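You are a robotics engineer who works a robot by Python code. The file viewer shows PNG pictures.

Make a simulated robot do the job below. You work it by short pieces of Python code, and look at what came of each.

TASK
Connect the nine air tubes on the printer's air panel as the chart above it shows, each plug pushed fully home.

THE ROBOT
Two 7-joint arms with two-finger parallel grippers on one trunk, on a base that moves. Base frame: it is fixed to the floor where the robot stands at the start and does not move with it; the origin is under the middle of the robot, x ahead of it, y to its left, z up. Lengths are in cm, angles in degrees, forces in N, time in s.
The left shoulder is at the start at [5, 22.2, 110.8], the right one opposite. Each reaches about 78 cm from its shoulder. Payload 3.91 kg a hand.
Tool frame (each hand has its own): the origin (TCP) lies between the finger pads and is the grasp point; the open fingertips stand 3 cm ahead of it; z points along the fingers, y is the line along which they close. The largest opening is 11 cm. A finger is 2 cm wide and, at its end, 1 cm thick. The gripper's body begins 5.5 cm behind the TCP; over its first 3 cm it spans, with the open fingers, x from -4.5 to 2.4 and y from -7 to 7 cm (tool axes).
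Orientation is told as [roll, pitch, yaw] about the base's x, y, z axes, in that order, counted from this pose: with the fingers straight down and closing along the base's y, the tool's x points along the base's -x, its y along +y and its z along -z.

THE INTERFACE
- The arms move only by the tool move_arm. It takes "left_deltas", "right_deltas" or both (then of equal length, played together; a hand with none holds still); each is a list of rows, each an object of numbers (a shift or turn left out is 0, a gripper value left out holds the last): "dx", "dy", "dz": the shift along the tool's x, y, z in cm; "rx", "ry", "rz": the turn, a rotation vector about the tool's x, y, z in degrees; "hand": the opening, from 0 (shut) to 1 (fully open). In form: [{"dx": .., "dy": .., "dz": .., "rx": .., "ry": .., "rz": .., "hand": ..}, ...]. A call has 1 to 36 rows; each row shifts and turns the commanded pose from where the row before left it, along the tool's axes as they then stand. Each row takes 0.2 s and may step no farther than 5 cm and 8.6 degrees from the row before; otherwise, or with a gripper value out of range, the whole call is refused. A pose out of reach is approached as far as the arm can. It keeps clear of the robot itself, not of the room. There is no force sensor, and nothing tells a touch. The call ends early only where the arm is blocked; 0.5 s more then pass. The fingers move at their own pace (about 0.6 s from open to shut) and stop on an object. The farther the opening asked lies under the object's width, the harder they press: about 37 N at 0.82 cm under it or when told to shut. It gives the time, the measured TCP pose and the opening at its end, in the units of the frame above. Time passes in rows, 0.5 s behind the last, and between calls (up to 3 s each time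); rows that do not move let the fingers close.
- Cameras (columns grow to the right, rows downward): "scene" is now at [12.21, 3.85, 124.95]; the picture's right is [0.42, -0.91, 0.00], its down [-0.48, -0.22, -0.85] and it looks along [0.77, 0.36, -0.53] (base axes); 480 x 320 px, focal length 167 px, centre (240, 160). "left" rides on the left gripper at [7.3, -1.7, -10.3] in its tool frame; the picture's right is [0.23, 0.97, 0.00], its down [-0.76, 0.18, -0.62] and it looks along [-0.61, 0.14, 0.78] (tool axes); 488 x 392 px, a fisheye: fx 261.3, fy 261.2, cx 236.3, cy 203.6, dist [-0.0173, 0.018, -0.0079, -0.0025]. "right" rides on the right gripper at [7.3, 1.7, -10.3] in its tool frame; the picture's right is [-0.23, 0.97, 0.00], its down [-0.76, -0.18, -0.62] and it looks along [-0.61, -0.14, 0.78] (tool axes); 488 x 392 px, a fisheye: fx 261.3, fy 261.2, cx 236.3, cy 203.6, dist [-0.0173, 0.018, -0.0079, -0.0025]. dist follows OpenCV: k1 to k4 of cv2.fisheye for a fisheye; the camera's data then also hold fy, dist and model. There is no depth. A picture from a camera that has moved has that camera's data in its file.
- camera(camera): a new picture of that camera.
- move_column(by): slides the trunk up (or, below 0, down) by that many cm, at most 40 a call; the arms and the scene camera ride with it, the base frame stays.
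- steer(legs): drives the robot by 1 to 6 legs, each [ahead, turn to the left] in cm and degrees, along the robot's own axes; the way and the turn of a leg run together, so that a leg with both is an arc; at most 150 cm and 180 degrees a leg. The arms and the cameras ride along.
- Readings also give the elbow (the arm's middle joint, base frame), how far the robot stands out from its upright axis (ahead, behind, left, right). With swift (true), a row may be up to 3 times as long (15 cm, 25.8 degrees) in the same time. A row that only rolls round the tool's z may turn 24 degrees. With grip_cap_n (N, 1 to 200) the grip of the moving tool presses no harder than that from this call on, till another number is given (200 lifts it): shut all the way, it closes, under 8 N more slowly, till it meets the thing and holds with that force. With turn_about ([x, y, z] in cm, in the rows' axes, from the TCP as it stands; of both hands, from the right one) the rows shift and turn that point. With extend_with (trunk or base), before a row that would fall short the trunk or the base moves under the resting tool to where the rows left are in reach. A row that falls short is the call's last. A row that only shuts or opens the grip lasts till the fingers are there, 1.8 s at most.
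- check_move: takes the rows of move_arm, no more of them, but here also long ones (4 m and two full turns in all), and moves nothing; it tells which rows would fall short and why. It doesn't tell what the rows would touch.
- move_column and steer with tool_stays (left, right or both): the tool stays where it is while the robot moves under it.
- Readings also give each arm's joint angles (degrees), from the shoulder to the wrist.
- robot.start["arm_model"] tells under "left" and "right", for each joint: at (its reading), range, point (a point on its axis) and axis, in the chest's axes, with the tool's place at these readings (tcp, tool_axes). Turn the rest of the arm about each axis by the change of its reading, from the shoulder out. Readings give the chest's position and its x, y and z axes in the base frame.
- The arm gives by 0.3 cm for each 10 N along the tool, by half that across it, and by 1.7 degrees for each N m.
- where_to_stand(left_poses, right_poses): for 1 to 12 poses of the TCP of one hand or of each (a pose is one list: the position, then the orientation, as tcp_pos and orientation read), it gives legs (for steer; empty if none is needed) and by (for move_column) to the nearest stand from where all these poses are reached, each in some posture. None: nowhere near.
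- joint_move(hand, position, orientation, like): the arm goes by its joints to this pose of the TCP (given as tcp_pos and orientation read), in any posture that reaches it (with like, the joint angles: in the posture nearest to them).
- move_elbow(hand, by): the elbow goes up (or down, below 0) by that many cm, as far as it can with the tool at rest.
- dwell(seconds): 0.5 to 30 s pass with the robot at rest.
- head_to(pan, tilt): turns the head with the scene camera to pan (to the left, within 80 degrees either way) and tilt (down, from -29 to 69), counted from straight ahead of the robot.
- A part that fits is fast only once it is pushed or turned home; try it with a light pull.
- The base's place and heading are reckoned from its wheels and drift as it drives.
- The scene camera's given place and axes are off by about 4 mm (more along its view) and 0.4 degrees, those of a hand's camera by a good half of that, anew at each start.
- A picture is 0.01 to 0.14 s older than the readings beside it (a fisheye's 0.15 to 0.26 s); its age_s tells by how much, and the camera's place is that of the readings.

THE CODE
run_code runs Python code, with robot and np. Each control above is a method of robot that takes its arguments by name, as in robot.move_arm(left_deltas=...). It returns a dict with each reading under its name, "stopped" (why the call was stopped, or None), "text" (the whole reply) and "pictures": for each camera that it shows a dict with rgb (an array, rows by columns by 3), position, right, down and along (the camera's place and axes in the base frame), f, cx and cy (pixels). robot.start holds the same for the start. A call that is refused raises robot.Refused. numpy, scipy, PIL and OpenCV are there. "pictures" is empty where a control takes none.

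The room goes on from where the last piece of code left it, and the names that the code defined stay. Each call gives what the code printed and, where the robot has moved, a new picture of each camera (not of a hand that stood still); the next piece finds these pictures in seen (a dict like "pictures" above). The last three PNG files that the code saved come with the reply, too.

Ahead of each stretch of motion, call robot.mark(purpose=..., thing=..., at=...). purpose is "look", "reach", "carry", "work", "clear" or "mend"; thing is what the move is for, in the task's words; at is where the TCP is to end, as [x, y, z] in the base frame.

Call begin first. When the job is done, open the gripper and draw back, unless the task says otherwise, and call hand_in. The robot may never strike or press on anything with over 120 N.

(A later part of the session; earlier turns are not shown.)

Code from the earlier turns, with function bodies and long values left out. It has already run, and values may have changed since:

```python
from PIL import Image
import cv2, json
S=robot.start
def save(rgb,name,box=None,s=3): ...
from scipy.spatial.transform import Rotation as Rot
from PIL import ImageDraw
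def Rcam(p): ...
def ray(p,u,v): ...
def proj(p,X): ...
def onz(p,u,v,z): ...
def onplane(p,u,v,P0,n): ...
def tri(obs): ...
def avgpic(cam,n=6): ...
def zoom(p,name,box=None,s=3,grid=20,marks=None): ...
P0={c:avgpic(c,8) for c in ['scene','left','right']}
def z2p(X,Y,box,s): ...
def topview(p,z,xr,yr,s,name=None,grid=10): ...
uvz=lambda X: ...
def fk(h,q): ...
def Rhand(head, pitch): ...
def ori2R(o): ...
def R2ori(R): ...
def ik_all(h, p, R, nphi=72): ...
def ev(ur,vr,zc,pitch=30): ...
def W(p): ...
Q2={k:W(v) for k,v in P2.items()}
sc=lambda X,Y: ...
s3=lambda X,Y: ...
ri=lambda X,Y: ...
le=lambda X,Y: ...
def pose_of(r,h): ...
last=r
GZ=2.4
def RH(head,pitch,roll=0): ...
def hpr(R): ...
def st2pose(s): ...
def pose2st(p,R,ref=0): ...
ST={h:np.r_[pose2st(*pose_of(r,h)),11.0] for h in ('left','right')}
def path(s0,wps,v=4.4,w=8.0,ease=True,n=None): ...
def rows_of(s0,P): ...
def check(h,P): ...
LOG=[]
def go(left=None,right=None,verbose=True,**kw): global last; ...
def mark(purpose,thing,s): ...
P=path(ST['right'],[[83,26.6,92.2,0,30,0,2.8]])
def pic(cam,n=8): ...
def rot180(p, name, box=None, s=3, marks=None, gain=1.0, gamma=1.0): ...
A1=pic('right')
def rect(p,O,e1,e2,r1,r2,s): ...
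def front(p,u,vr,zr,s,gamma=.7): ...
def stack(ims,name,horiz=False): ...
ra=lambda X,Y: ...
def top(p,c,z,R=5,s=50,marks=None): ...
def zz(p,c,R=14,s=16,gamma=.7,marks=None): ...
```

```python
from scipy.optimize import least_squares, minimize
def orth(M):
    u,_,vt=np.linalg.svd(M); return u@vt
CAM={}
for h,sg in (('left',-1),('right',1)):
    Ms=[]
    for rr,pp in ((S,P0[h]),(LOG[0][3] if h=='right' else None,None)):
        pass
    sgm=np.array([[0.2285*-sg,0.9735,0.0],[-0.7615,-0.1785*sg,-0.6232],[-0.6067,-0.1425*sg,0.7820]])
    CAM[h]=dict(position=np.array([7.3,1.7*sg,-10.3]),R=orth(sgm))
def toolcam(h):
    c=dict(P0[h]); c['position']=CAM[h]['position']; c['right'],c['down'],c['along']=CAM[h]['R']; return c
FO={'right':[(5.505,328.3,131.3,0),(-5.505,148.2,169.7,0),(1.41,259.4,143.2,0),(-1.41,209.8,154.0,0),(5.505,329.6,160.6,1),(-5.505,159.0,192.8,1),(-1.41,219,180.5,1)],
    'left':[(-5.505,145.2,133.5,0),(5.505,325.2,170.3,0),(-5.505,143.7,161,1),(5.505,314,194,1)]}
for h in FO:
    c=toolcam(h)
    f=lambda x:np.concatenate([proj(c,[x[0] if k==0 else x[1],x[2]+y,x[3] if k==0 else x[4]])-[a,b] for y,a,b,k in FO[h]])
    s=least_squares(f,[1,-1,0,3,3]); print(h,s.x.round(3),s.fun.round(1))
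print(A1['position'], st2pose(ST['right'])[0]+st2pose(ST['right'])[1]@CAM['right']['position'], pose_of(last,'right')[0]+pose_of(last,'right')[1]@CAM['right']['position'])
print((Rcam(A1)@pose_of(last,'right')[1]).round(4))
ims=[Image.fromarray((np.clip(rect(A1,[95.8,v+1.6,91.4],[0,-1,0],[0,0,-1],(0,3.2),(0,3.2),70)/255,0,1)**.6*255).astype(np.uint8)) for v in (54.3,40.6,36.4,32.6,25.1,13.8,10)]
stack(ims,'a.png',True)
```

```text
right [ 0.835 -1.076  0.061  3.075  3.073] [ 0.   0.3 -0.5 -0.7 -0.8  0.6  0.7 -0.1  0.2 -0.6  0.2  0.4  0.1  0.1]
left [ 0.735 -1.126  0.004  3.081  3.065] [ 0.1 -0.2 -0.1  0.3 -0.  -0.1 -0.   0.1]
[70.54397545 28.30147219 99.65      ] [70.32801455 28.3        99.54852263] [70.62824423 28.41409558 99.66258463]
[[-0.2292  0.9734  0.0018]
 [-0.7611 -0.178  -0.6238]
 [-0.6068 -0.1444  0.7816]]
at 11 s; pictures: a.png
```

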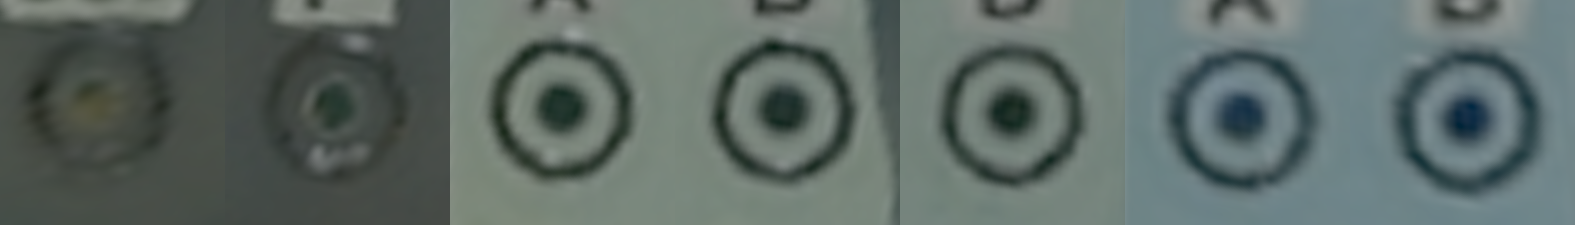

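```python
CORR={'right':np.array([0.12,-0.06,-0.07]),'left':np.array([0.2,0.0,-0.07])}
def fix(p,h):
    q=dict(p); R=orth(Rcam(p).T@CAM[h]['R']); q['R_t']=R; q['p_t']=p['position']-R@CAM[h]['position']
    q['position']=p['position']+R@CORR[h]; q['h']=h; return q
def hpic(h,n=8): return fix(pic(h,n),h)
def score(rgb,col):
    f=rgb.astype(np.float32); R,G,B=f[...,0],f[...,1],f[...,2]
    return {'y':R-B,'b':B-G,'r':R-G}[col]
def edges(p,col,c,rad,frac=.42):
    x0,y0=max(0,int(c[0]-rad)),max(0,int(c[1]-rad)); sub=score(p['rgb'][y0:int(c[1]+rad),x0:int(c[0]+rad)],col)
    k=4; up=cv2.resize(sub,None,fx=k,fy=k,interpolation=cv2.INTER_CUBIC)
    bg=np.median(sub); fg=np.percentile(sub[sub>(bg+sub.max())/2],50); m=(up>bg+frac*(fg-bg)).astype(np.uint8)
    cs,_=cv2.findContours(m,cv2.RETR_EXTERNAL,cv2.CHAIN_APPROX_NONE)
    E=np.vstack([x[:,0,:] for x in cs])[::3].astype(float)
    return (E+.5)/k-.5+[x0,y0]
SH=dict(r=.67,L1=2.7,L2=3.6,r2=.35,Lp=1.45,rp=.28)
ang=np.linspace(0,2*np.pi,40,endpoint=False)
def axisv(hd,el=0):
    a,e=np.radians(hd),np.radians(el); return np.array([np.cos(a)*np.cos(e),np.sin(a)*np.cos(e),np.sin(e)])
def circ(C,a,prof):
    e1=np.cross(a,[0.01,0.02,1]); e1/=np.linalg.norm(e1); e2=np.cross(a,e1)
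    return np.vstack([C+s*a+r*(np.outer(np.cos(ang),e1)+np.outer(np.sin(ang),e2)) for s,r in prof])
from scipy.spatial import ConvexHull
def hull(p,C,a,sh=None,pin=False):
    sh=sh or SH
    prof=[(0,sh['rp']),(sh['Lp'],sh['rp'])] if pin else [(0,sh['r']),(-sh['L1'],sh['r']),(-sh['L2'],sh['r2'])]
    uv=proj(p,circ(np.asarray(C,float),a,prof)); H=ConvexHull(uv); return uv[H.vertices],H.equations
def sd(E,eq): return (E@eq[:,:2].T+eq[:,2]).max(1)
def dens(poly,n=3):
    Q=np.vstack([poly,poly[:1]]); L=np.r_[0,np.cumsum(np.linalg.norm(np.diff(Q,axis=0),axis=1))]; t=np.arange(0,L[-1],1.5)
    return np.c_[np.interp(t,L,Q[:,0]),np.interp(t,L,Q[:,1])]
def sel_edges(p,col,C,a,tol):
    poly,eq=hull(p,C,a); c=poly.mean(0); E=edges(p,col,c,np.abs(poly-c).max()+tol+6)
    return E[np.abs(sd(E,eq))<tol]
A1f=fix(A1,'right'); Q2r=fix(Q2['right'],'right'); Q2l=fix(Q2['left'],'left')
x=np.array([88.2,26.1,-6,88.4,22.3,-5,85.6,.67,2.7,3.6,.35])
def unpack(x): return [((x[0],x[1],x[6]),axisv(x[2])),((x[3],x[4],x[6]),axisv(x[5]))],dict(SH,r=x[7],L1=x[8],L2=x[9],r2=x[10])
for tol in (6,3,2):
    pl_,sh=unpack(x); SH.update(sh); EE=[[sel_edges(q,'y',C,a,tol if q is A1f else tol*.7) for C,a in pl_] for q in (A1f,Q2r)]
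    def f(x):
        pl_,sh=unpack(x); return np.concatenate([sd(EE[i][j],hull(q,*pl_[j],sh)[1]) for i,q in enumerate((A1f,Q2r)) for j in (0,1)])
    s=least_squares(f,x,loss='cauchy',f_scale=.6); x=s.x; print(x.round(3),np.median(np.abs(s.fun)))
pl_,sh=unpack(x); SH.update(sh)
def outline(q,C,a): return np.vstack([dens(hull(q,C,a)[0]),dens(hull(q,C,a,pin=True)[0])])
stack([zz(q,proj(q,[86.5,24.5,85.6]),R,s_,1,np.vstack([outline(q,*z) for z in pl_])) for q,R,s_ in ((A1f,45,8),(Q2r,22,16),(Q2l,20,12))],'a.png',True)
```

```text
[88.699 26.25  -6.138 88.927 22.254 -4.336 84.943  0.718  2.522  4.827  0.   ] 0.18792141761151981
[88.825 26.234 -6.271 89.06  22.217 -4.272 84.846  0.723  2.465  5.377  0.   ] 0.19496014071202694
[88.84  26.231 -6.325 89.076 22.213 -4.188 84.832  0.724  2.43   5.506  0.   ] 0.20827333885367239
at 11 s; pictures: a.png
```

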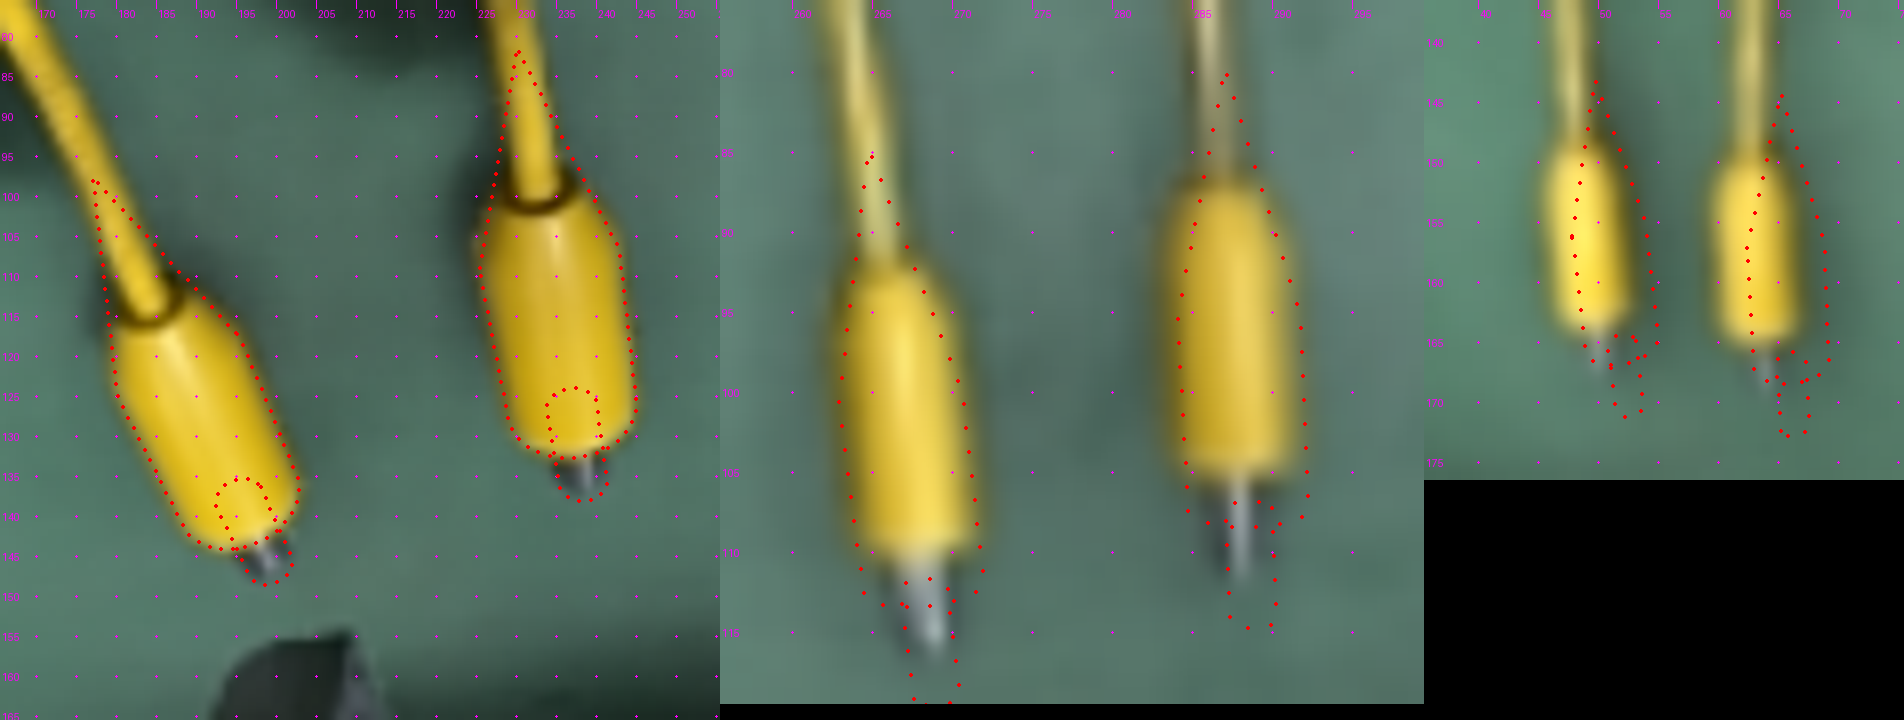

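```python
SH.update(r=.69,L1=2.7,L2=3.7,r2=.37,Lp=1.45,rp=.28)
def fitplug(q,col,u,v,hd,z,tols=(6,3,1.8),freeshape=False):
    x=np.array([u,v,hd,SH['r'],SH['L1'],SH['L2']],float)
    for tol in tols:
        C,a=np.array([x[0],x[1],z]),axisv(x[2]); E=sel_edges(q,col,C,a,tol)
        # drop the points that belong to the tube
        tl=proj(q,C-np.outer(np.linspace(SH['L2'],SH['L2']+2,12),a)); pr=q['f']/np.linalg.norm(C-q['position'])
        E=E[np.min(np.linalg.norm(E[:,None]-tl[None],axis=2),1)>.36*pr+.5]
        w=.02 if freeshape else 1
        def f(x):
            sh=dict(SH,r=x[3],L1=x[4],L2=x[5])
            return np.r_[sd(E,hull(q,[x[0],x[1],z],axisv(x[2]),sh)[1]),(x[3]-SH['r'])*10*w,(x[4]-SH['L1'])*20*w,(x[5]-SH['L2'])*20*w]
        s=least_squares(f,x,loss='soft_l1',f_scale=.5 if tol<3 else 1.5); x=s.x
    return x,float(np.median(np.abs(s.fun))),len(E)
for q in (A1f,Q2r,Q2l):
    for g in ((88.2,26.2,-6),(88.4,22.3,-5)):
        print(fitplug(q,'y',*g,85.6,tols=(6,3,1.8) if q is A1f else (3,2,1.3),freeshape=q is A1f))
SS=20
yy,xx=np.mgrid[-24:25,-24:25]/SS; rr_=np.hypot(xx,yy)
TPL=cv2.GaussianBlur((1-((rr_<.33)|((rr_>.8)&(rr_<1.0)))).astype(np.float32),(0,0),1.6)
def findport(q,X,R=.7,tpl=None):
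    if (np.asarray(X)-q['position'])@q['along']<3: return None
    c=proj(q,X)
    if not(8<c[0]<q['rgb'].shape[1]-8 and 8<c[1]<q['rgb'].shape[0]-8): return None
    H=1.2+R; im=rect(q,np.asarray(X)+[0,H,H],[0,-1,0],[0,0,-1],(0,2*H),(0,2*H),SS).mean(2)
    m=cv2.matchTemplate(im.astype(np.float32),TPL if tpl is None else tpl,cv2.TM_CCOEFF_NORMED); i,j=np.unravel_index(m.argmax(),m.shape)
    if not(0<i<m.shape[0]-1 and 0<j<m.shape[1]-1): return None
    di=.5*(m[i-1,j]-m[i+1,j])/(m[i-1,j]-2*m[i,j]+m[i+1,j]); dj=.5*(m[i,j-1]-m[i,j+1])/(m[i,j-1]-2*m[i,j]+m[i,j+1])
    Y=np.asarray(X)+[0,R-(j+dj)/SS,R-(i+di)/SS]; return Y,proj(q,Y),float(m[i,j])
LOW=['V1A','V1B','V2A','V2B','V3A','V3B','V4A','V4B']
PORT={n:np.array([95.8,36.4-3.78*i,89.8]) for i,n in enumerate(LOW)}; PORT['P']=np.array([95.8,40.6,89.8]); PORT['REG']=np.array([95.8,54.4,89.8])
for q in (A1f,Q2r,Q2l):
    for n,X in PORT.items():
        o=findport(q,X)
        if o and o[2]>.3: print(n,o[0].round(2),o[1].round(1),round(o[2],2))
    print()
```

```text
(array([87.88879168, 26.34000858, -6.28406795,  0.67889488,  2.50677678,  3.37169459]), 0.09379018021463992, 99)
(array([88.10091007, 22.52152142, -4.39997185,  0.68769214,  2.42759108,  3.33728191]), 0.06691783312351163, 92)
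(array([87.96728393, 26.06331088, -6.43517208,  0.72443953,  2.69650786,  3.69764694]), 0.10017217685677338, 55)
(array([88.2216736 , 22.22534872, -4.65020997,  0.72509475,  2.69752341,  3.69678913]), 0.1040747393490733, 56)
(array([87.57342494, 26.21622354, -5.25909644,  0.75114041,  2.69598409,  3.69764959]), 0.1315883000480511, 48)
(array([87.85321879, 22.34874756, -4.65642187,  0.75900069,  2.69728218,  3.69843032]), 0.09073300060763145, 47)
V1A [95.8  36.4  89.79] [349.2 186.7] 0.96
V1B [95.8  32.62 89.76] [315.5 192.7] 0.96
V2B [95.8  25.03 89.72] [244.5 205.5] 0.96
V4A [95.8  13.59 89.65] [148.  222.5] 0.95
V4B [95.8   9.76 89.63] [121.8 227.1] 0.94
P [95.8  40.66 89.71] [383.8 179.5] 0.49
REG [95.8  54.58 89.85] [470.4 164. ] 0.5

V1B [95.8  32.38 89.82] [329.5 144.9] 0.4
V2A [95.8  28.62 89.68] [310.5 147.8] 0.65
V2B [95.8  24.81 89.67] [290.9 151.3] 0.73
V3A [95.8  21.   89.58] [270.9 154.8] 0.72
V3B [95.8  17.21 89.49] [251.1 158.4] 0.73
V4A [95.8  13.35 89.43] [231.1 162.4] 0.65
V4B [95.8   9.51 89.34] [211.8 166.3] 0.65
P [95.8  40.55 89.78] [368.  138.8] 0.39
REG [95.8  54.42 90.12] [424.4 132. ] 0.34

V2B [95.8  24.57 89.28] [ 55.8 203.2] 0.33
V3A [95.8  20.69 89.26] [ 42.7 200.1] 0.65
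V3B [95.8  16.84 89.24] [ 30.6 197.1] 0.63
P [95.8  40.56 89.38] [119.5 217.1] 0.34
REG [95.8  53.89 89.3 ] [182.2 228.7] 0.34
at 11 s; pictures: none, as the robot has not moved
```

```python
SH.update(r=.69,L1=2.5,L2=3.4)
PN=LOW+['P','REG','GC','GR','LC','LR','NC','NR','PC','PR']
VIEWS=[]   # dict(q, ports{name:(uv,sigma)}, marks{name:(uv,sigma)})
def addview(q,thr=.6,marks=None,extra=None,names=None,R=.7):
    ob={}
    for n,X in PORT.items():
        if names is not None and n not in names: continue
        o=findport(q,X,R)
        if o and o[2]>(thr if n in LOW else thr-.15): ob[n]=(o[1],.15 if o[2]>.85 else .35)
    if extra: ob.update(extra)
    v=dict(q=q,ports=ob,marks=marks or {}); VIEWS.append(v); return v
PLG0=dict(M1=('y',88,26.2,-6),M2=('y',88.2,22.3,-5),L1=('b',76.9,39.3,-48),L2=('b',73.8,36.8,-48),Y1=('y',91.5,66,88),Y2=('y',87.5,65.5,88),Z1=('y',76.3,54,-113),Z2=('y',72.6,55.5,-113))
def midmarks(q,names,z=85.6):
    out={}
    for n in names:
        col,u,v,hd=PLG0[n]; x,e,k=fitplug(q,col,u,v,hd,z,tols=(6,3,1.8) if q is A1f else (5,3,2,1.3)); print(n,x.round(2),round(e,2),k)
        out[n]=(proj(q,np.array([x[0],x[1],z])-1.3*axisv(x[2])),.35)
    return out
addview(A1f,marks=midmarks(A1f,['M1','M2']));addview(Q2r,marks=midmarks(Q2r,['M1','M2','L1','L2','Y1','Y2','Z1','Z2']));addview(Q2l,marks=midmarks(Q2l,['M1','M2','L1','L2','Y1','Y2','Z1','Z2']))
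for nme,pix in dict(NC=(616,767),NR=(409,803),PC=(187,845),GR=(1203,662)).items(): VIEWS[1]['ports'][nme]=(np.array(z2p(*pix,(130,0),4)),.7)
def ports_of(g):
    # g: u0,v0,z0,yaw,pitch,Pv,Pz,Pu,Rv,Rz,Ru,upper du,upper dz,GC v,cap-rod,cyl pitch
    a=np.radians(g[3]); n=np.array([np.cos(a),np.sin(a),0]); l=np.array([-np.sin(a),np.cos(a),0]); Z=np.array([0,0,1.]); O=g[:3]
    d={k:O+l*g[4]*(3.5-i) for i,k in enumerate(LOW)}
    d['P']=O+l*g[5]+Z*g[6]+n*g[7]; d['REG']=O+l*g[8]+Z*g[9]+n*g[10]
    for i,c in enumerate('GLNP'):
        for j,e in enumerate('CR'): d[c+e]=O+n*g[11]+Z*g[12]+l*(g[13]-j*g[14]-i*g[15])
    return d
G0=np.array([95.8,23.1,89.7,0,3.8,17.5,0,0,31.4,0,0,0,12,32.5,8,16.7]); GS=np.array([2,2,2,3,.3,1,.02,.3,1,.05,.5,.5,2,2,1,1])
def camof(q,ce,pe=np.zeros(6)):
    h=q['h']; R=Rot.from_rotvec(pe[3:],degrees=True).as_matrix()@q['R_t']; c=dict(q)
    c['position']=q['p_t']+pe[:3]+R@(CAM[h]['position']+ce[:3])
    c['right'],c['down'],c['along']=CAM[h]['R']@Rot.from_rotvec(ce[3:],degrees=True).as_matrix().T@R.T
    c['R_t']=R; c['p_t']=q['p_t']+pe[:3]; return c
BA={}
def bundle(show=True):
    global PORT
    ms=sorted({m for v in VIEWS for m in v['marks']}); nv=len(VIEWS)
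    m0=[]
    for m in ms:
        v=[v for v in VIEWS if m in v['marks']][0]; m0+=list(onz(v['q'],*v['marks'][m][0],85.6)[:2])
    x0=np.r_[BA.get('g',G0),CORR['left'],0,0,0,CORR['right'],0,0,0,.95,3,85.6,np.zeros(6*nv),m0]; k=len(G0)
    def f(x):
        g=x[:k]; ce={'left':x[k:k+6],'right':x[k+6:k+12]}; fw,fz,zp=x[k+12:k+15]; pe=x[k+15:k+15+6*nv].reshape(-1,6); mm=x[k+15+6*nv:].reshape(-1,2)
        Pp=ports_of(g); res=[(g-G0)/GS,[(fw-.95)/.1,(fz-3)/.04,(zp-85.6)/1],(pe/[.07,.07,.07,.09,.09,.09]).ravel()]
        for h in ce:
            res.append(ce[h]/[.16,.16,.16,.17,.17,.17]); c=camof(dict(P0[h],h=h,R_t=np.eye(3),p_t=np.zeros(3)),ce[h])
            F=np.array(FO[h]); res.append(((proj(c,np.c_[np.where(F[:,3]==0,fw,-fw),F[:,0],np.full(len(F),fz)])-F[:,1:3])/.6).ravel())
        for v,e in zip(VIEWS,pe):
            c=camof(v['q'],ce[v['q']['h']],e)
            X=[Pp[n] for n in v['ports']]+[[*mm[ms.index(n)],zp] for n in v['marks']]; ob=list(v['ports'].values())+list(v['marks'].values())
            if X: res.append(((proj(c,np.array(X))-np.array([o[0] for o in ob]))/np.array([o[1] for o in ob])[:,None]).ravel())
        return np.concatenate(res)
    s=least_squares(f,x0,loss='soft_l1',f_scale=2,x_scale='jac'); x=s.x; sg=np.sqrt(np.diag(np.linalg.inv(s.jac.T@s.jac)))
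    BA.update(g=x[:k],left=x[k:k+6],right=x[k+6:k+12],zp=x[k+14],pe=x[k+15:k+15+6*nv].reshape(-1,6),marks=dict(zip(ms,x[k+15+6*nv:].reshape(-1,2))))
    PORT=ports_of(x[:k])
    if show:
        print('g',x[:k].round(2),'\n +-',sg[:k].round(2)); print('L',BA['left'].round(2),'R',BA['right'].round(2),'finger,zp',x[k+12:k+15].round(2),sg[k+14].round(2),'rms',np.sqrt(np.mean(s.fun**2)).round(2),'max',np.abs(s.fun).max().round(1)); print(BA['pe'][-4:].round(2))
bundle(); print({k:v.round(2) for k,v in BA['marks'].items()})
```

```text
M1 [87.89 26.34 -6.27  0.68  2.5   3.39] 0.1 100
M2 [88.12 22.52 -4.43  0.68  2.49  3.39] 0.08 93
M1 [87.92 26.08 -6.18  0.74  2.5   3.4 ] 0.09 55
M2 [88.19 22.22 -4.6   0.74  2.5   3.4 ] 0.09 54
L1 [ 76.89  39.35 -48.33   0.7    2.5    3.4 ] 0.08 45
L2 [ 73.86  36.8  -48.64   0.71   2.5    3.4 ] 0.08 46
Y1 [91.61 65.79 96.93  0.74  2.5   3.4 ] 0.12 38
Y2 [87.62 65.32 97.03  0.74  2.5   3.4 ] 0.11 38
Z1 [  76.84   54.66 -113.14    0.72    2.5     3.4 ] 0.15 39
Z2 [  73.13   56.18 -112.92    0.74    2.5     3.4 ] 0.17 40
M1 [87.52 26.24 -4.53  0.77  2.5   3.4 ] 0.08 47
M2 [87.81 22.35 -4.62  0.78  2.5   3.4 ] 0.09 46
L1 [ 76.59  39.34 -48.98   0.73   2.5    3.4 ] 0.09 50
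L2 [ 73.58  36.78 -49.04   0.76   2.5    3.41] 0.11 53
Y1 [91.15 65.76 96.83  0.69  2.5   3.4 ] 0.08 50
Y2 [87.21 65.33 96.67  0.72  2.51  3.41] 0.12 53
Z1 [  76.31   54.23 -112.34    0.75    2.51    3.41] 0.13 55
Z2 [  72.62   55.82 -113.03    0.75    2.5     3.41] 0.1 56
g [95.66 23.   89.76 -0.26  3.79 17.41 -0.   -0.22 31.45 -0.   -0.09 -0.06 11.8  32.6   7.87 16.94] 
 +- [0.12 0.08 0.1  0.17 0.02 0.1  0.02 0.11 0.24 0.05 0.17 0.42 0.57 0.67 0.2  0.32]
L [ 0.22 -0.01 -0.05 -0.01 -0.16 -0.02] R [ 0.12 -0.07 -0.06  0.06  0.   -0.18] finger,zp [ 0.95  3.   85.59] 0.12 rms 0.58 max 2.6
[[-0.05 -0.16  0.01 -0.05  0.01 -0.02]
 [-0.01  0.05 -0.05  0.01 -0.01  0.08]
 [ 0.06  0.06  0.04 -0.   -0.06  0.03]]
{'L1': array([75.95, 40.33]), 'L2': array([72.94, 37.77]), 'M1': array([86.57, 26.3 ]), 'M2': array([86.83, 22.42]), 'Y1': array([91.57, 64.57]), 'Y2': array([87.59, 64.11]), 'Z1': array([77.11, 55.57]), 'Z2': array([73.4 , 57.14])}
at 11 s; pictures: none, as the robot has not moved
```

```python
def cur(q,pe=None):
    return camof(q,BA[q['h']],np.zeros(6) if pe is None else pe)
def sync(c):
    h=c['h']; ST[h]=np.r_[pose2st(c['p_t'],c['R_t'],ref=ST[h][3]),ST[h][6]]
c=cur(A1f,BA['pe'][0]); sync(c); print(ST['right'].round(2))
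x,e,k=fitplug(c,'y',87.9,26.3,-6,BA['zp']); print(x.round(2))
GH=0.42
def grasp_state(x,gap=2.8,back=1.5,pitch=30):
    G=np.array([x[0],x[1],BA['zp']+GH])-back*axisv(x[2]); return np.r_[G,x[2],pitch,0,gap]
g=grasp_state(x); print(g)
go(right=path(ST['right'],[g],v=2.5))
A2=hpic('right'); c=cur(A2); x2,e,k=fitplug(c,'y',*x[:3],BA['zp']); print(x2.round(2),e,k, pose2st(c['p_t'],c['R_t']).round(2))
rot180(A2,'a.png',(100,70,400,260),5,gamma=.8,marks=outline(c,[x2[0],x2[1],BA['zp']],axisv(x2[2])))
```

```text
[83.18 26.39 92.33 -0.26 30.11 -0.03  2.8 ]
[87.87 26.16 -6.16  0.68  2.5   3.39]
[86.37962204 26.32405397 86.00544967 -6.16004018 30.          0.          2.8       ]
right cmd [86.38 26.32 86.01 -6.16 30.    0.    2.8 ] meas-cmd [-0.08  0.21  0.02  0.21 -0.1  -0.09] gap 2.81 q [77.7, -2.8, -105.9, 70.2, -128.4, 69.9, -88.0] elbow [ 67.   2. 114.] chest z 120.64 t 12.7
[87.49 26.42 -6.31  0.64  2.5   3.4 ] 0.09322974312364352 69 [86.18 26.5  86.03 -5.72 29.88 -0.05]
at 13 s; pictures: scene, right, a.png
```

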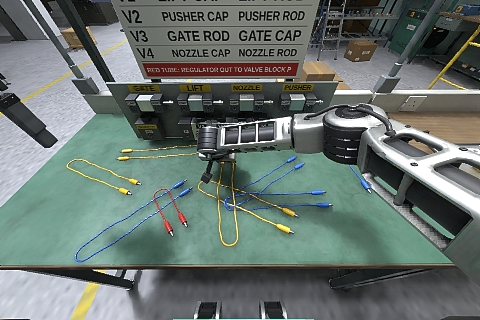

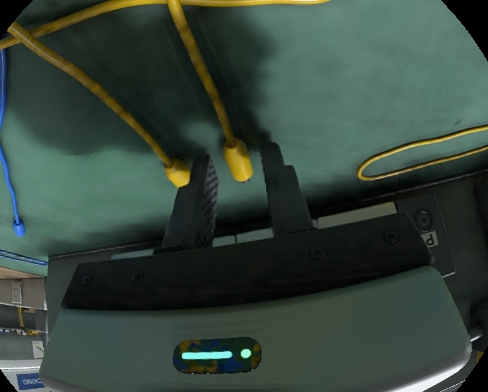

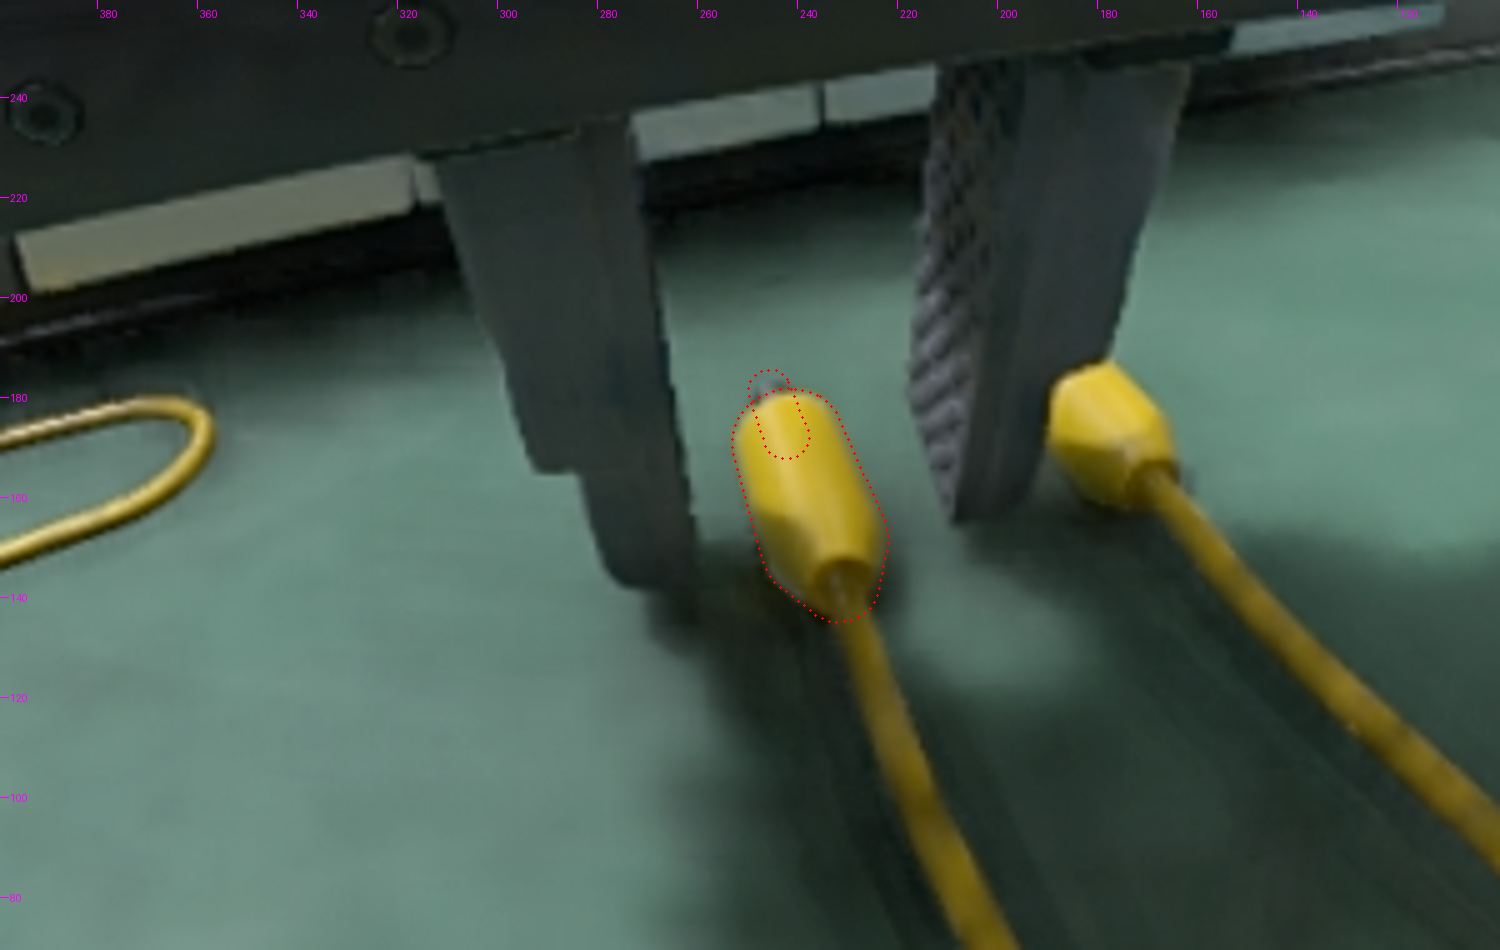

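```python
def midmark(q,x): return (proj(q,np.array([x[0],x[1],BA['zp']])-1.3*axisv(x[2])),.5)
v=addview(A2,marks={'M1':midmark(c,x2)}); print(v['ports'])
bundle()
stack([top(cur(v['q'],e),(90,33),85.0,9,35) for v,e in zip(VIEWS,BA['pe']) if v['q']['h']=='right'],'a.png',True)
rot180(A2,'b.png',(190,120,290,200),14,gamma=.6)
```

```text
{'P': (array([423.32709505, 218.59201818]), 0.35)}
g [95.84 23.   89.58 -0.31  3.81 17.45 -0.01 -0.22 31.61 -0.   -0.08 -0.08 11.86 32.74  7.91 17.02] 
 +- [0.12 0.07 0.11 0.17 0.02 0.11 0.02 0.11 0.24 0.05 0.17 0.42 0.57 0.67 0.2  0.32]
L [ 0.22 -0.03 -0.04 -0.08 -0.17 -0.06] R [ 0.13 -0.08 -0.06  0.05 -0.05 -0.17] finger,zp [ 0.95  3.   85.39] 0.12 rms 0.66 max 2.8
[[ 0.   -0.12 -0.12 -0.05  0.04 -0.06]
 [ 0.01  0.05 -0.05 -0.   -0.04  0.08]
 [ 0.06  0.11  0.04  0.03 -0.06  0.04]
 [-0.07 -0.05  0.17  0.02 -0.03  0.05]]
at 13 s; pictures: a.png, b.png
```

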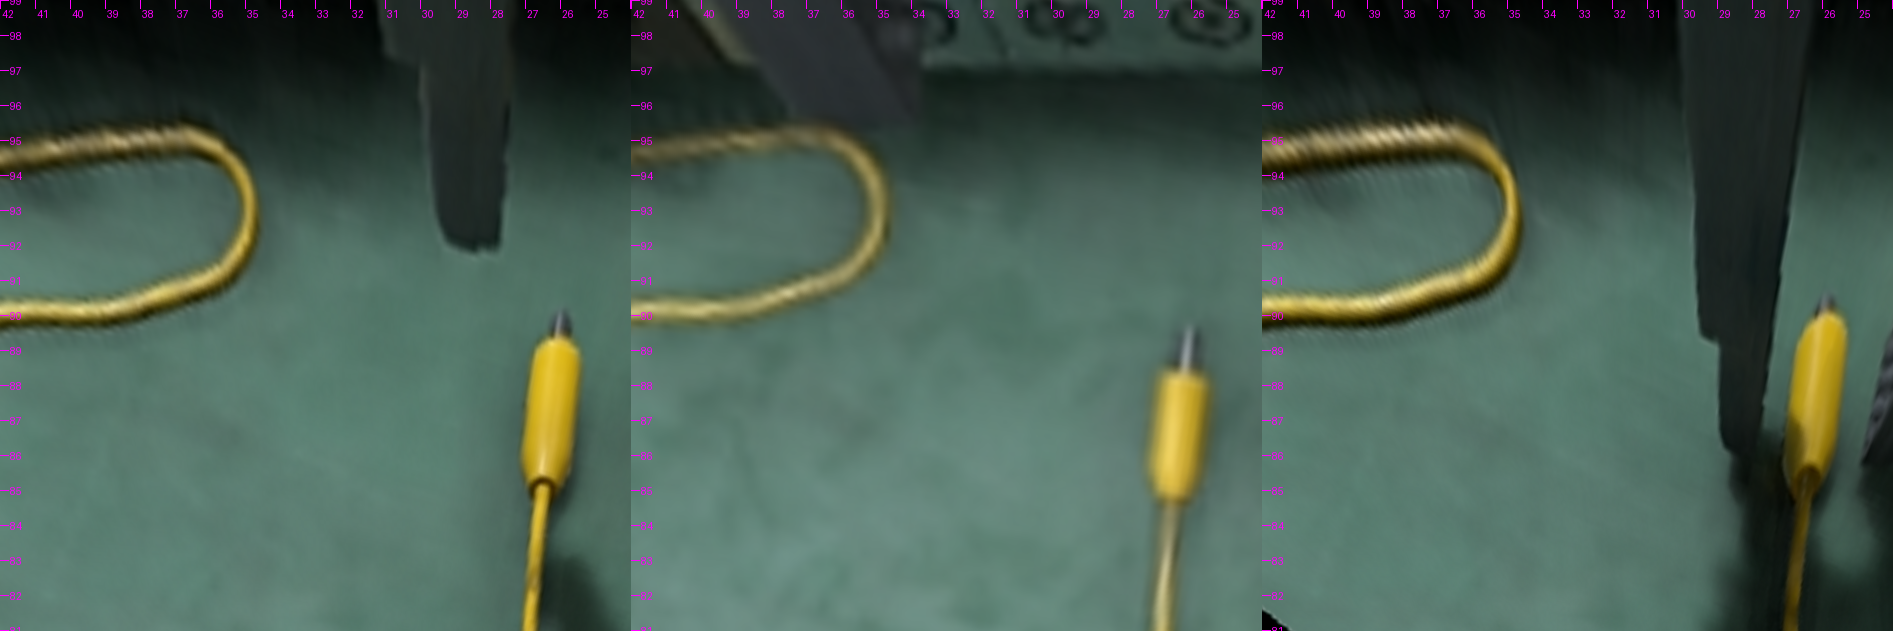

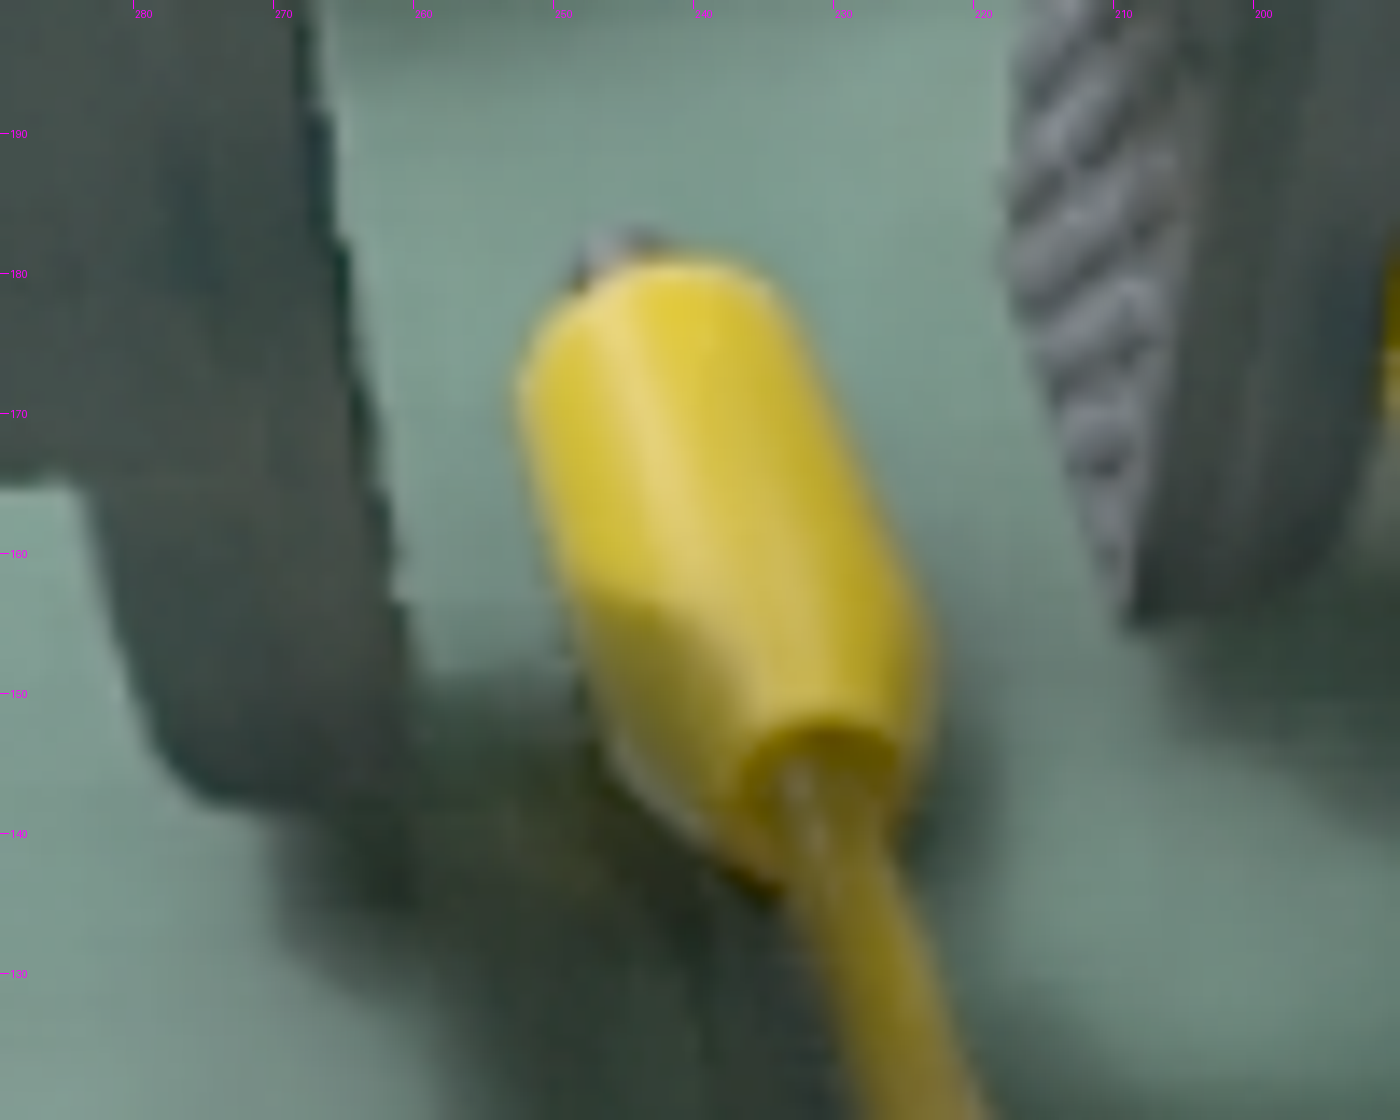

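```python
c=cur(A2,BA['pe'][3]); sync(c); print(ST['right'].round(2))
SH.update(r=.67)
x,e,k=fitplug(c,'y',87.9,26.3,-6,BA['zp']); print(x.round(2))
GH=.42
g=grasp_state(x); print(g); gc=g.copy(); gc[6]=0
go(right=[g,g,gc])
A3=hpic('right'); c=cur(A3); print(pose2st(c['p_t'],c['R_t']).round(2))
rot180(A3,'a.png',(190,120,290,200),12,gamma=.6)
```

```text
[86.11 26.45 86.19 -5.68 29.91 -0.03  2.8 ]
[88.12 26.23 -5.37  0.65  2.41  3.24]
[86.62706665 26.37257642 85.81162498 -5.37331978 30.          0.          2.8       ]
right cmd [86.63 26.37 85.81 -5.37 30.    0.    0.  ] meas-cmd [-0.17  0.23  0.31 -0.13 -0.1   0.  ] gap 1.19 q [77.6, -3.0, -105.8, 69.1, -128.1, 69.3, -89.1] elbow [ 67.   2. 114.] chest z 120.8 t 13.6
[86.51 26.56 86.03 -5.46 29.68 -0.  ]
at 14 s; pictures: scene, right, a.png
```

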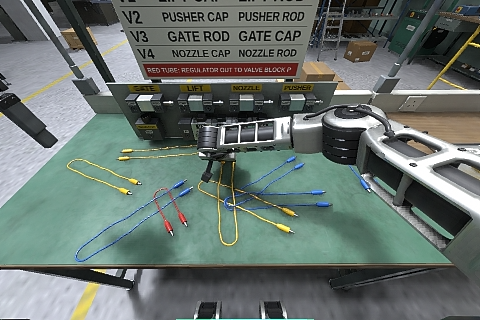

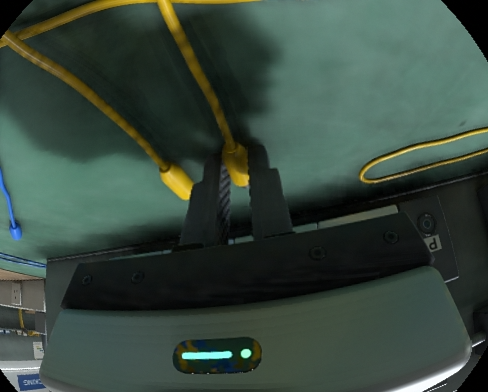

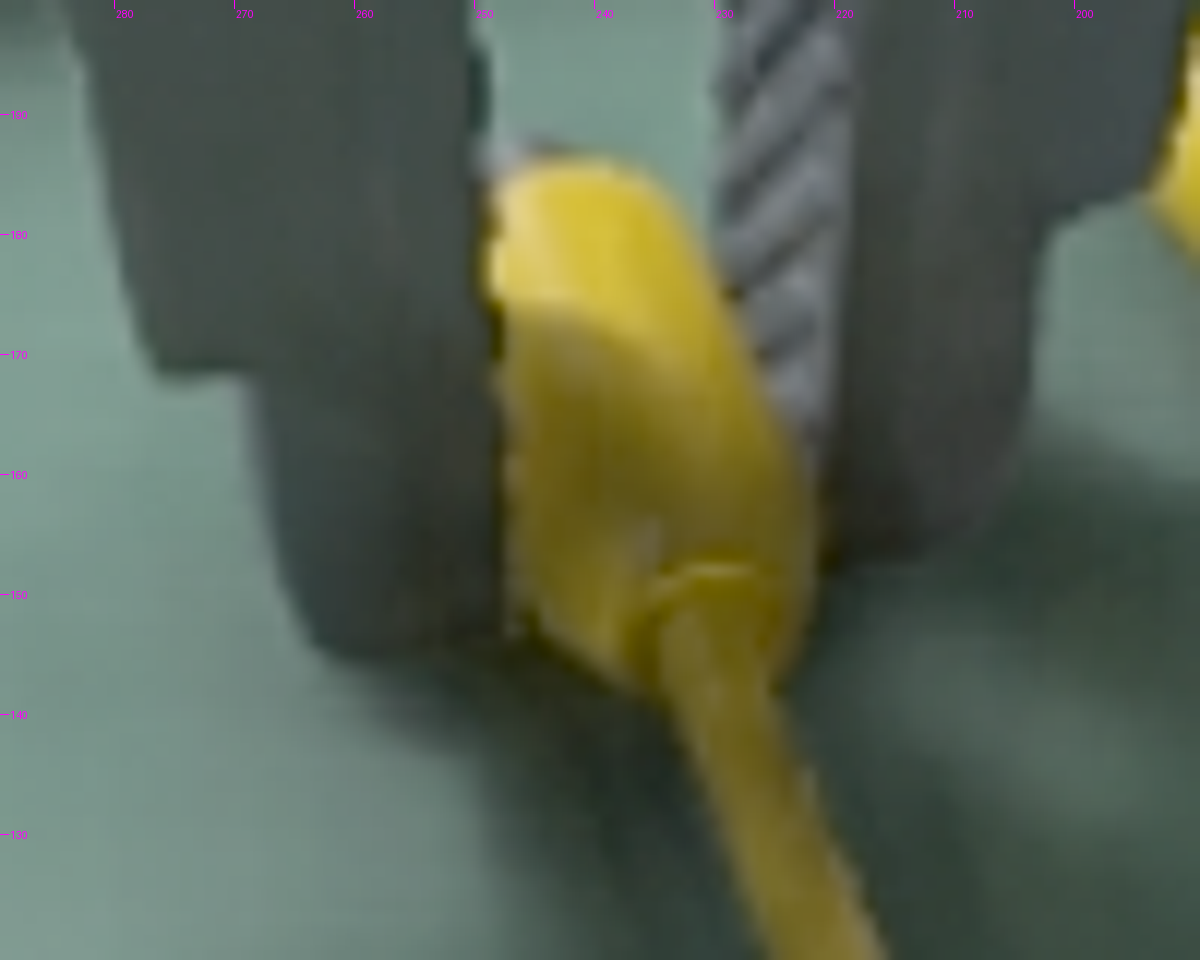

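```python
SH.update(r=.655,L1=2.45,L2=3.3,r2=.35,Lp=1.3,rp=.25)
def handcam(q,pitch=30):
    # the camera in the level frame of the hand: origin G, x along the plug, z up
    R=Rhand(0,pitch); return camof(dict(q,R_t=R,p_t=-GZ*R[:,2]),BA[q['h']])
def inhand(q,col,x0=(1.5,-.5,0),hs=.05,pitch=30,gap=1.19):
    c=handcam(q,pitch); R=Rhand(0,pitch); sg=1 if q['h']=='right' else -1
    fe=proj(c,c['p_t']+np.array([[.95,sg*gap/2,z] for z in np.linspace(-1,3.1,60)])@R.T)
    x=np.r_[x0,0.]
    for tol in (5,2.5,1.5):
        C,a=np.array([x[0],x[3],x[1]]),axisv(0,x[2]); E=sel_edges(c,col,C,a,tol)
        tl=proj(c,C-np.outer(np.linspace(SH['L2'],SH['L2']+2,12),a))
        E=E[np.min(np.linalg.norm(E[:,None]-tl[None],axis=2),1)>8]; E=E[np.min(np.linalg.norm(E[:,None]-fe[None],axis=2),1)>3]
        f=lambda x:np.r_[sd(E,hull(c,[x[0],x[3],x[1]],axisv(0,x[2]))[1]),(x[1]-x0[1])/hs*2,(x[2]-x0[2])/1.0,x[3]/.05]
        s=least_squares(f,x,loss='soft_l1',f_scale=.5 if tol<3 else 1.5); x=s.x
    return x,c,float(np.median(np.abs(s.fun))),len(E)
xh,c,e,k=inhand(A3,'y'); print('on table',xh.round(2),e,k)
im1=rot180(A3,None,(200,130,280,210),9,gamma=.6,marks=outline(c,[xh[0],xh[3],xh[1]],axisv(0,xh[2])))
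def ins_state(port,xh,d,gap=0,pitch=30):
    # hand state that puts the plug's shoulder d cm before the port's face
    yaw=BA['g'][3]; R=Rot.from_euler('z',yaw,degrees=True).as_matrix()@Rot.from_euler('y',xh[2],degrees=True).as_matrix()
    G=PORT[port]-d*axisv(yaw)-R@np.array([xh[0],0,xh[1]]); return np.r_[G,yaw,pitch-xh[2],0,gap]
s=ins_state('V2B',[xh[0],xh[1],0],2.6); print(s.round(2))
mark('carry','yellow tube plug to V2 B',ins_state('V2B',xh,0))
via=ST['right'].copy(); via[:3]+=[.6,-.2,2.2]
go(right=path(ST['right'],[via,s],v=2.5))
A4=hpic('right'); xh,c,e,k=inhand(A4,'y'); print('lifted',xh.round(2),e,k)
v=addview(A4); print(v['ports'].keys()); bundle()
stack([im1,rot180(A4,None,(200,130,280,210),9,gamma=.6,marks=outline(c,[xh[0],xh[3],xh[1]],axisv(0,xh[2])))],'a.png',True)
rot180(A4,'b.png',(40,80,460,280),3.5,marks=proj(cur(A4,BA['pe'][-1]),np.array(list(PORT.values()))))
```

```text
on table [ 2.11 -0.5   2.15 -0.09] 0.27944063133441865 49
[91.14 24.93 90.08 -0.31 30.    0.    0.  ]
right cmd [91.14 24.93 90.08 -0.31 30.    0.    0.  ] meas-cmd [ 0.06  0.02 -0.21 -0.29  0.2  -0.17] gap 1.19 q [81.8, -0.4, -103.0, 64.7, -122.6, 65.3, -102.7] elbow [ 68.   0. 116.] chest z 120.62 t 15.1
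lifted [ 2.16 -0.49  5.06 -0.1 ] 0.20827055455552568 59
dict_keys(['V1A', 'V1B', 'V2A', 'V3B', 'V4A', 'V4B', 'P', 'PR'])
g [95.72 23.05 89.74 -0.15  3.79 17.4  -0.01 -0.15 31.45 -0.   -0.05  0.   11.69 32.79  7.95 17.04] 
 +- [0.1  0.05 0.09 0.15 0.02 0.09 0.02 0.08 0.23 0.05 0.17 0.08 0.06 0.2  0.12 0.08]
L [ 0.23 -0.02 -0.04 -0.05 -0.19 -0.05] R [ 0.13 -0.09 -0.05 -0.01 -0.06 -0.15] finger,zp [ 0.95  3.   85.55] 0.11 rms 0.7 max 4.2
[[-0.01  0.07 -0.06 -0.   -0.02  0.13]
 [ 0.06  0.09  0.05  0.01 -0.07  0.04]
 [-0.1  -0.03  0.29  0.02 -0.03  0.06]
 [ 0.05 -0.04 -0.14  0.11  0.02 -0.09]]
at 15 s; pictures: scene, right, a.png, b.png
```

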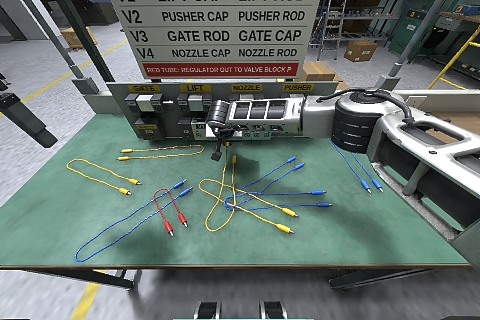

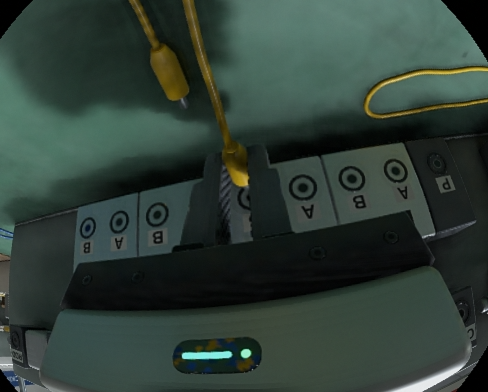

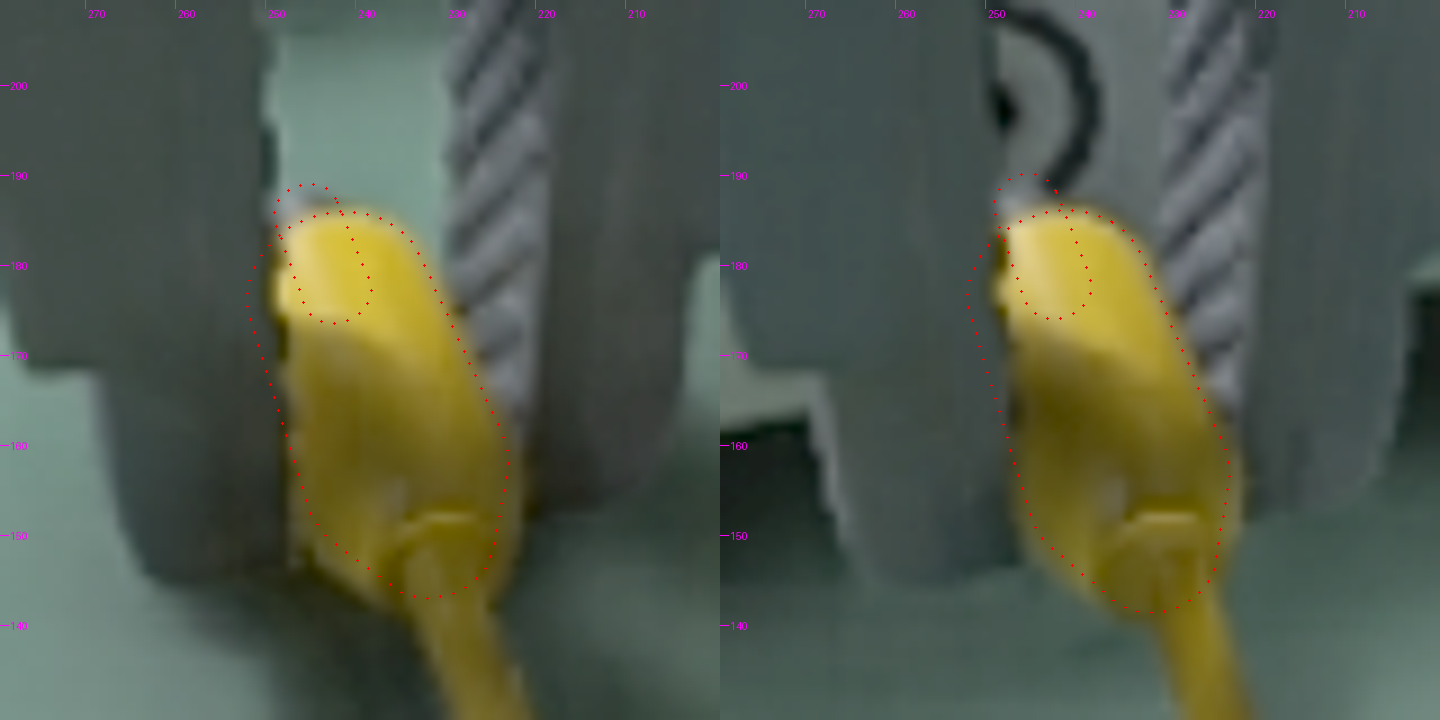

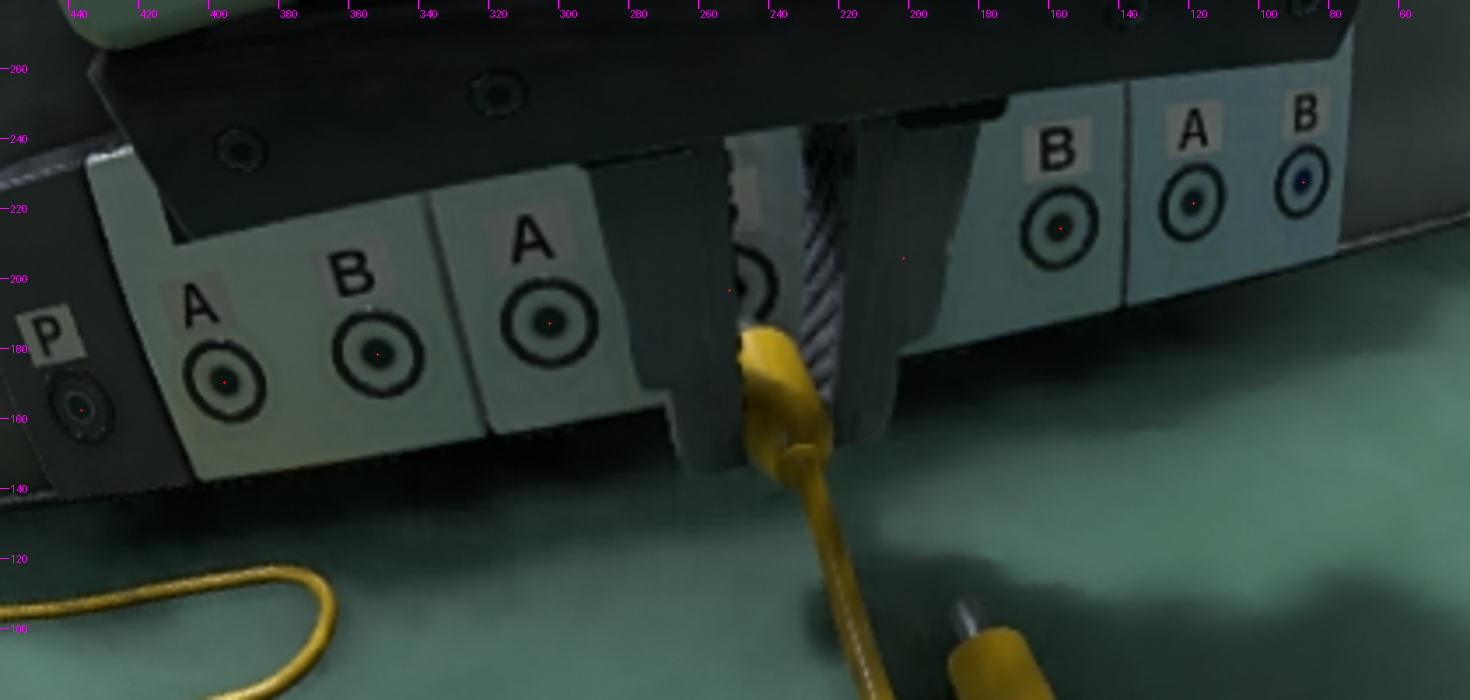

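```python
del VIEWS[-1]['ports']['PR']
stack([rot180(q,None,(150,120,460,245),4.5,gamma=.6) for q in (A2,A3)],'a.png')
def match(qa,qb,pt,R=7,Sr=10):
    k=4; up=lambda q,r:cv2.resize(cv2.getRectSubPix(q['rgb'].astype(np.float32),(2*r+1,2*r+1),tuple(map(float,pt))),None,fx=k,fy=k,interpolation=cv2.INTER_CUBIC)
    m=cv2.matchTemplate(up(qb,R+Sr),up(qa,R),cv2.TM_CCOEFF_NORMED); i,j=np.unravel_index(m.argmax(),m.shape)
    return np.array([j/k-Sr,i/k-Sr]),round(float(m.max()),2)
for n,pt in dict(P=(423,218),Plab=(430,240),Ybend=(360,173),M2tail=(168,163),blue=(20,228),V1corner=(392,201),seam12=(316,219),panelcorner=(50,256),cross=(175,6),M1tail=(231,143)).items(): print(n,match(A2,A3,pt))
for i in (1,2,3): print(LOG[i][1].round(2),LOG[i][2].round(2),LOG[i][3]['chest position'])
```

```text
P (array([3. , 3.5]), 0.81)
Plab (array([3.  , 4.25]), 0.95)
Ybend (array([2.  , 2.75]), 0.98)
M2tail (array([-4.75,  4.  ]), 0.92)
blue (array([-3.5,  3.5]), 0.98)
V1corner (array([2.5, 3. ]), 0.98)
seam12 (array([7.75, 1.5 ]), 0.84)
panelcorner (array([-1.5,  2.5]), 0.96)
cross (array([-9.5 , -1.25]), 0.94)
M1tail (array([-0.5,  2. ]), 0.62)
[86.38 26.32 86.01 -6.16 30.    0.    2.8 ] [86.29 26.53 86.03 -5.95 29.9  -0.09] [28.02, 27.3, 120.64]
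[86.63 26.37 85.81 -5.37 30.    0.    0.  ] [86.45 26.6  86.12 -5.5  29.9   0.  ] [27.89, 27.15, 120.8]
[91.14 24.93 90.08 -0.31 30.    0.    0.  ] [91.2  24.95 89.88 -0.6  30.2  -0.17] [27.96, 27.3, 120.62]
at 15 s; pictures: a.png
```

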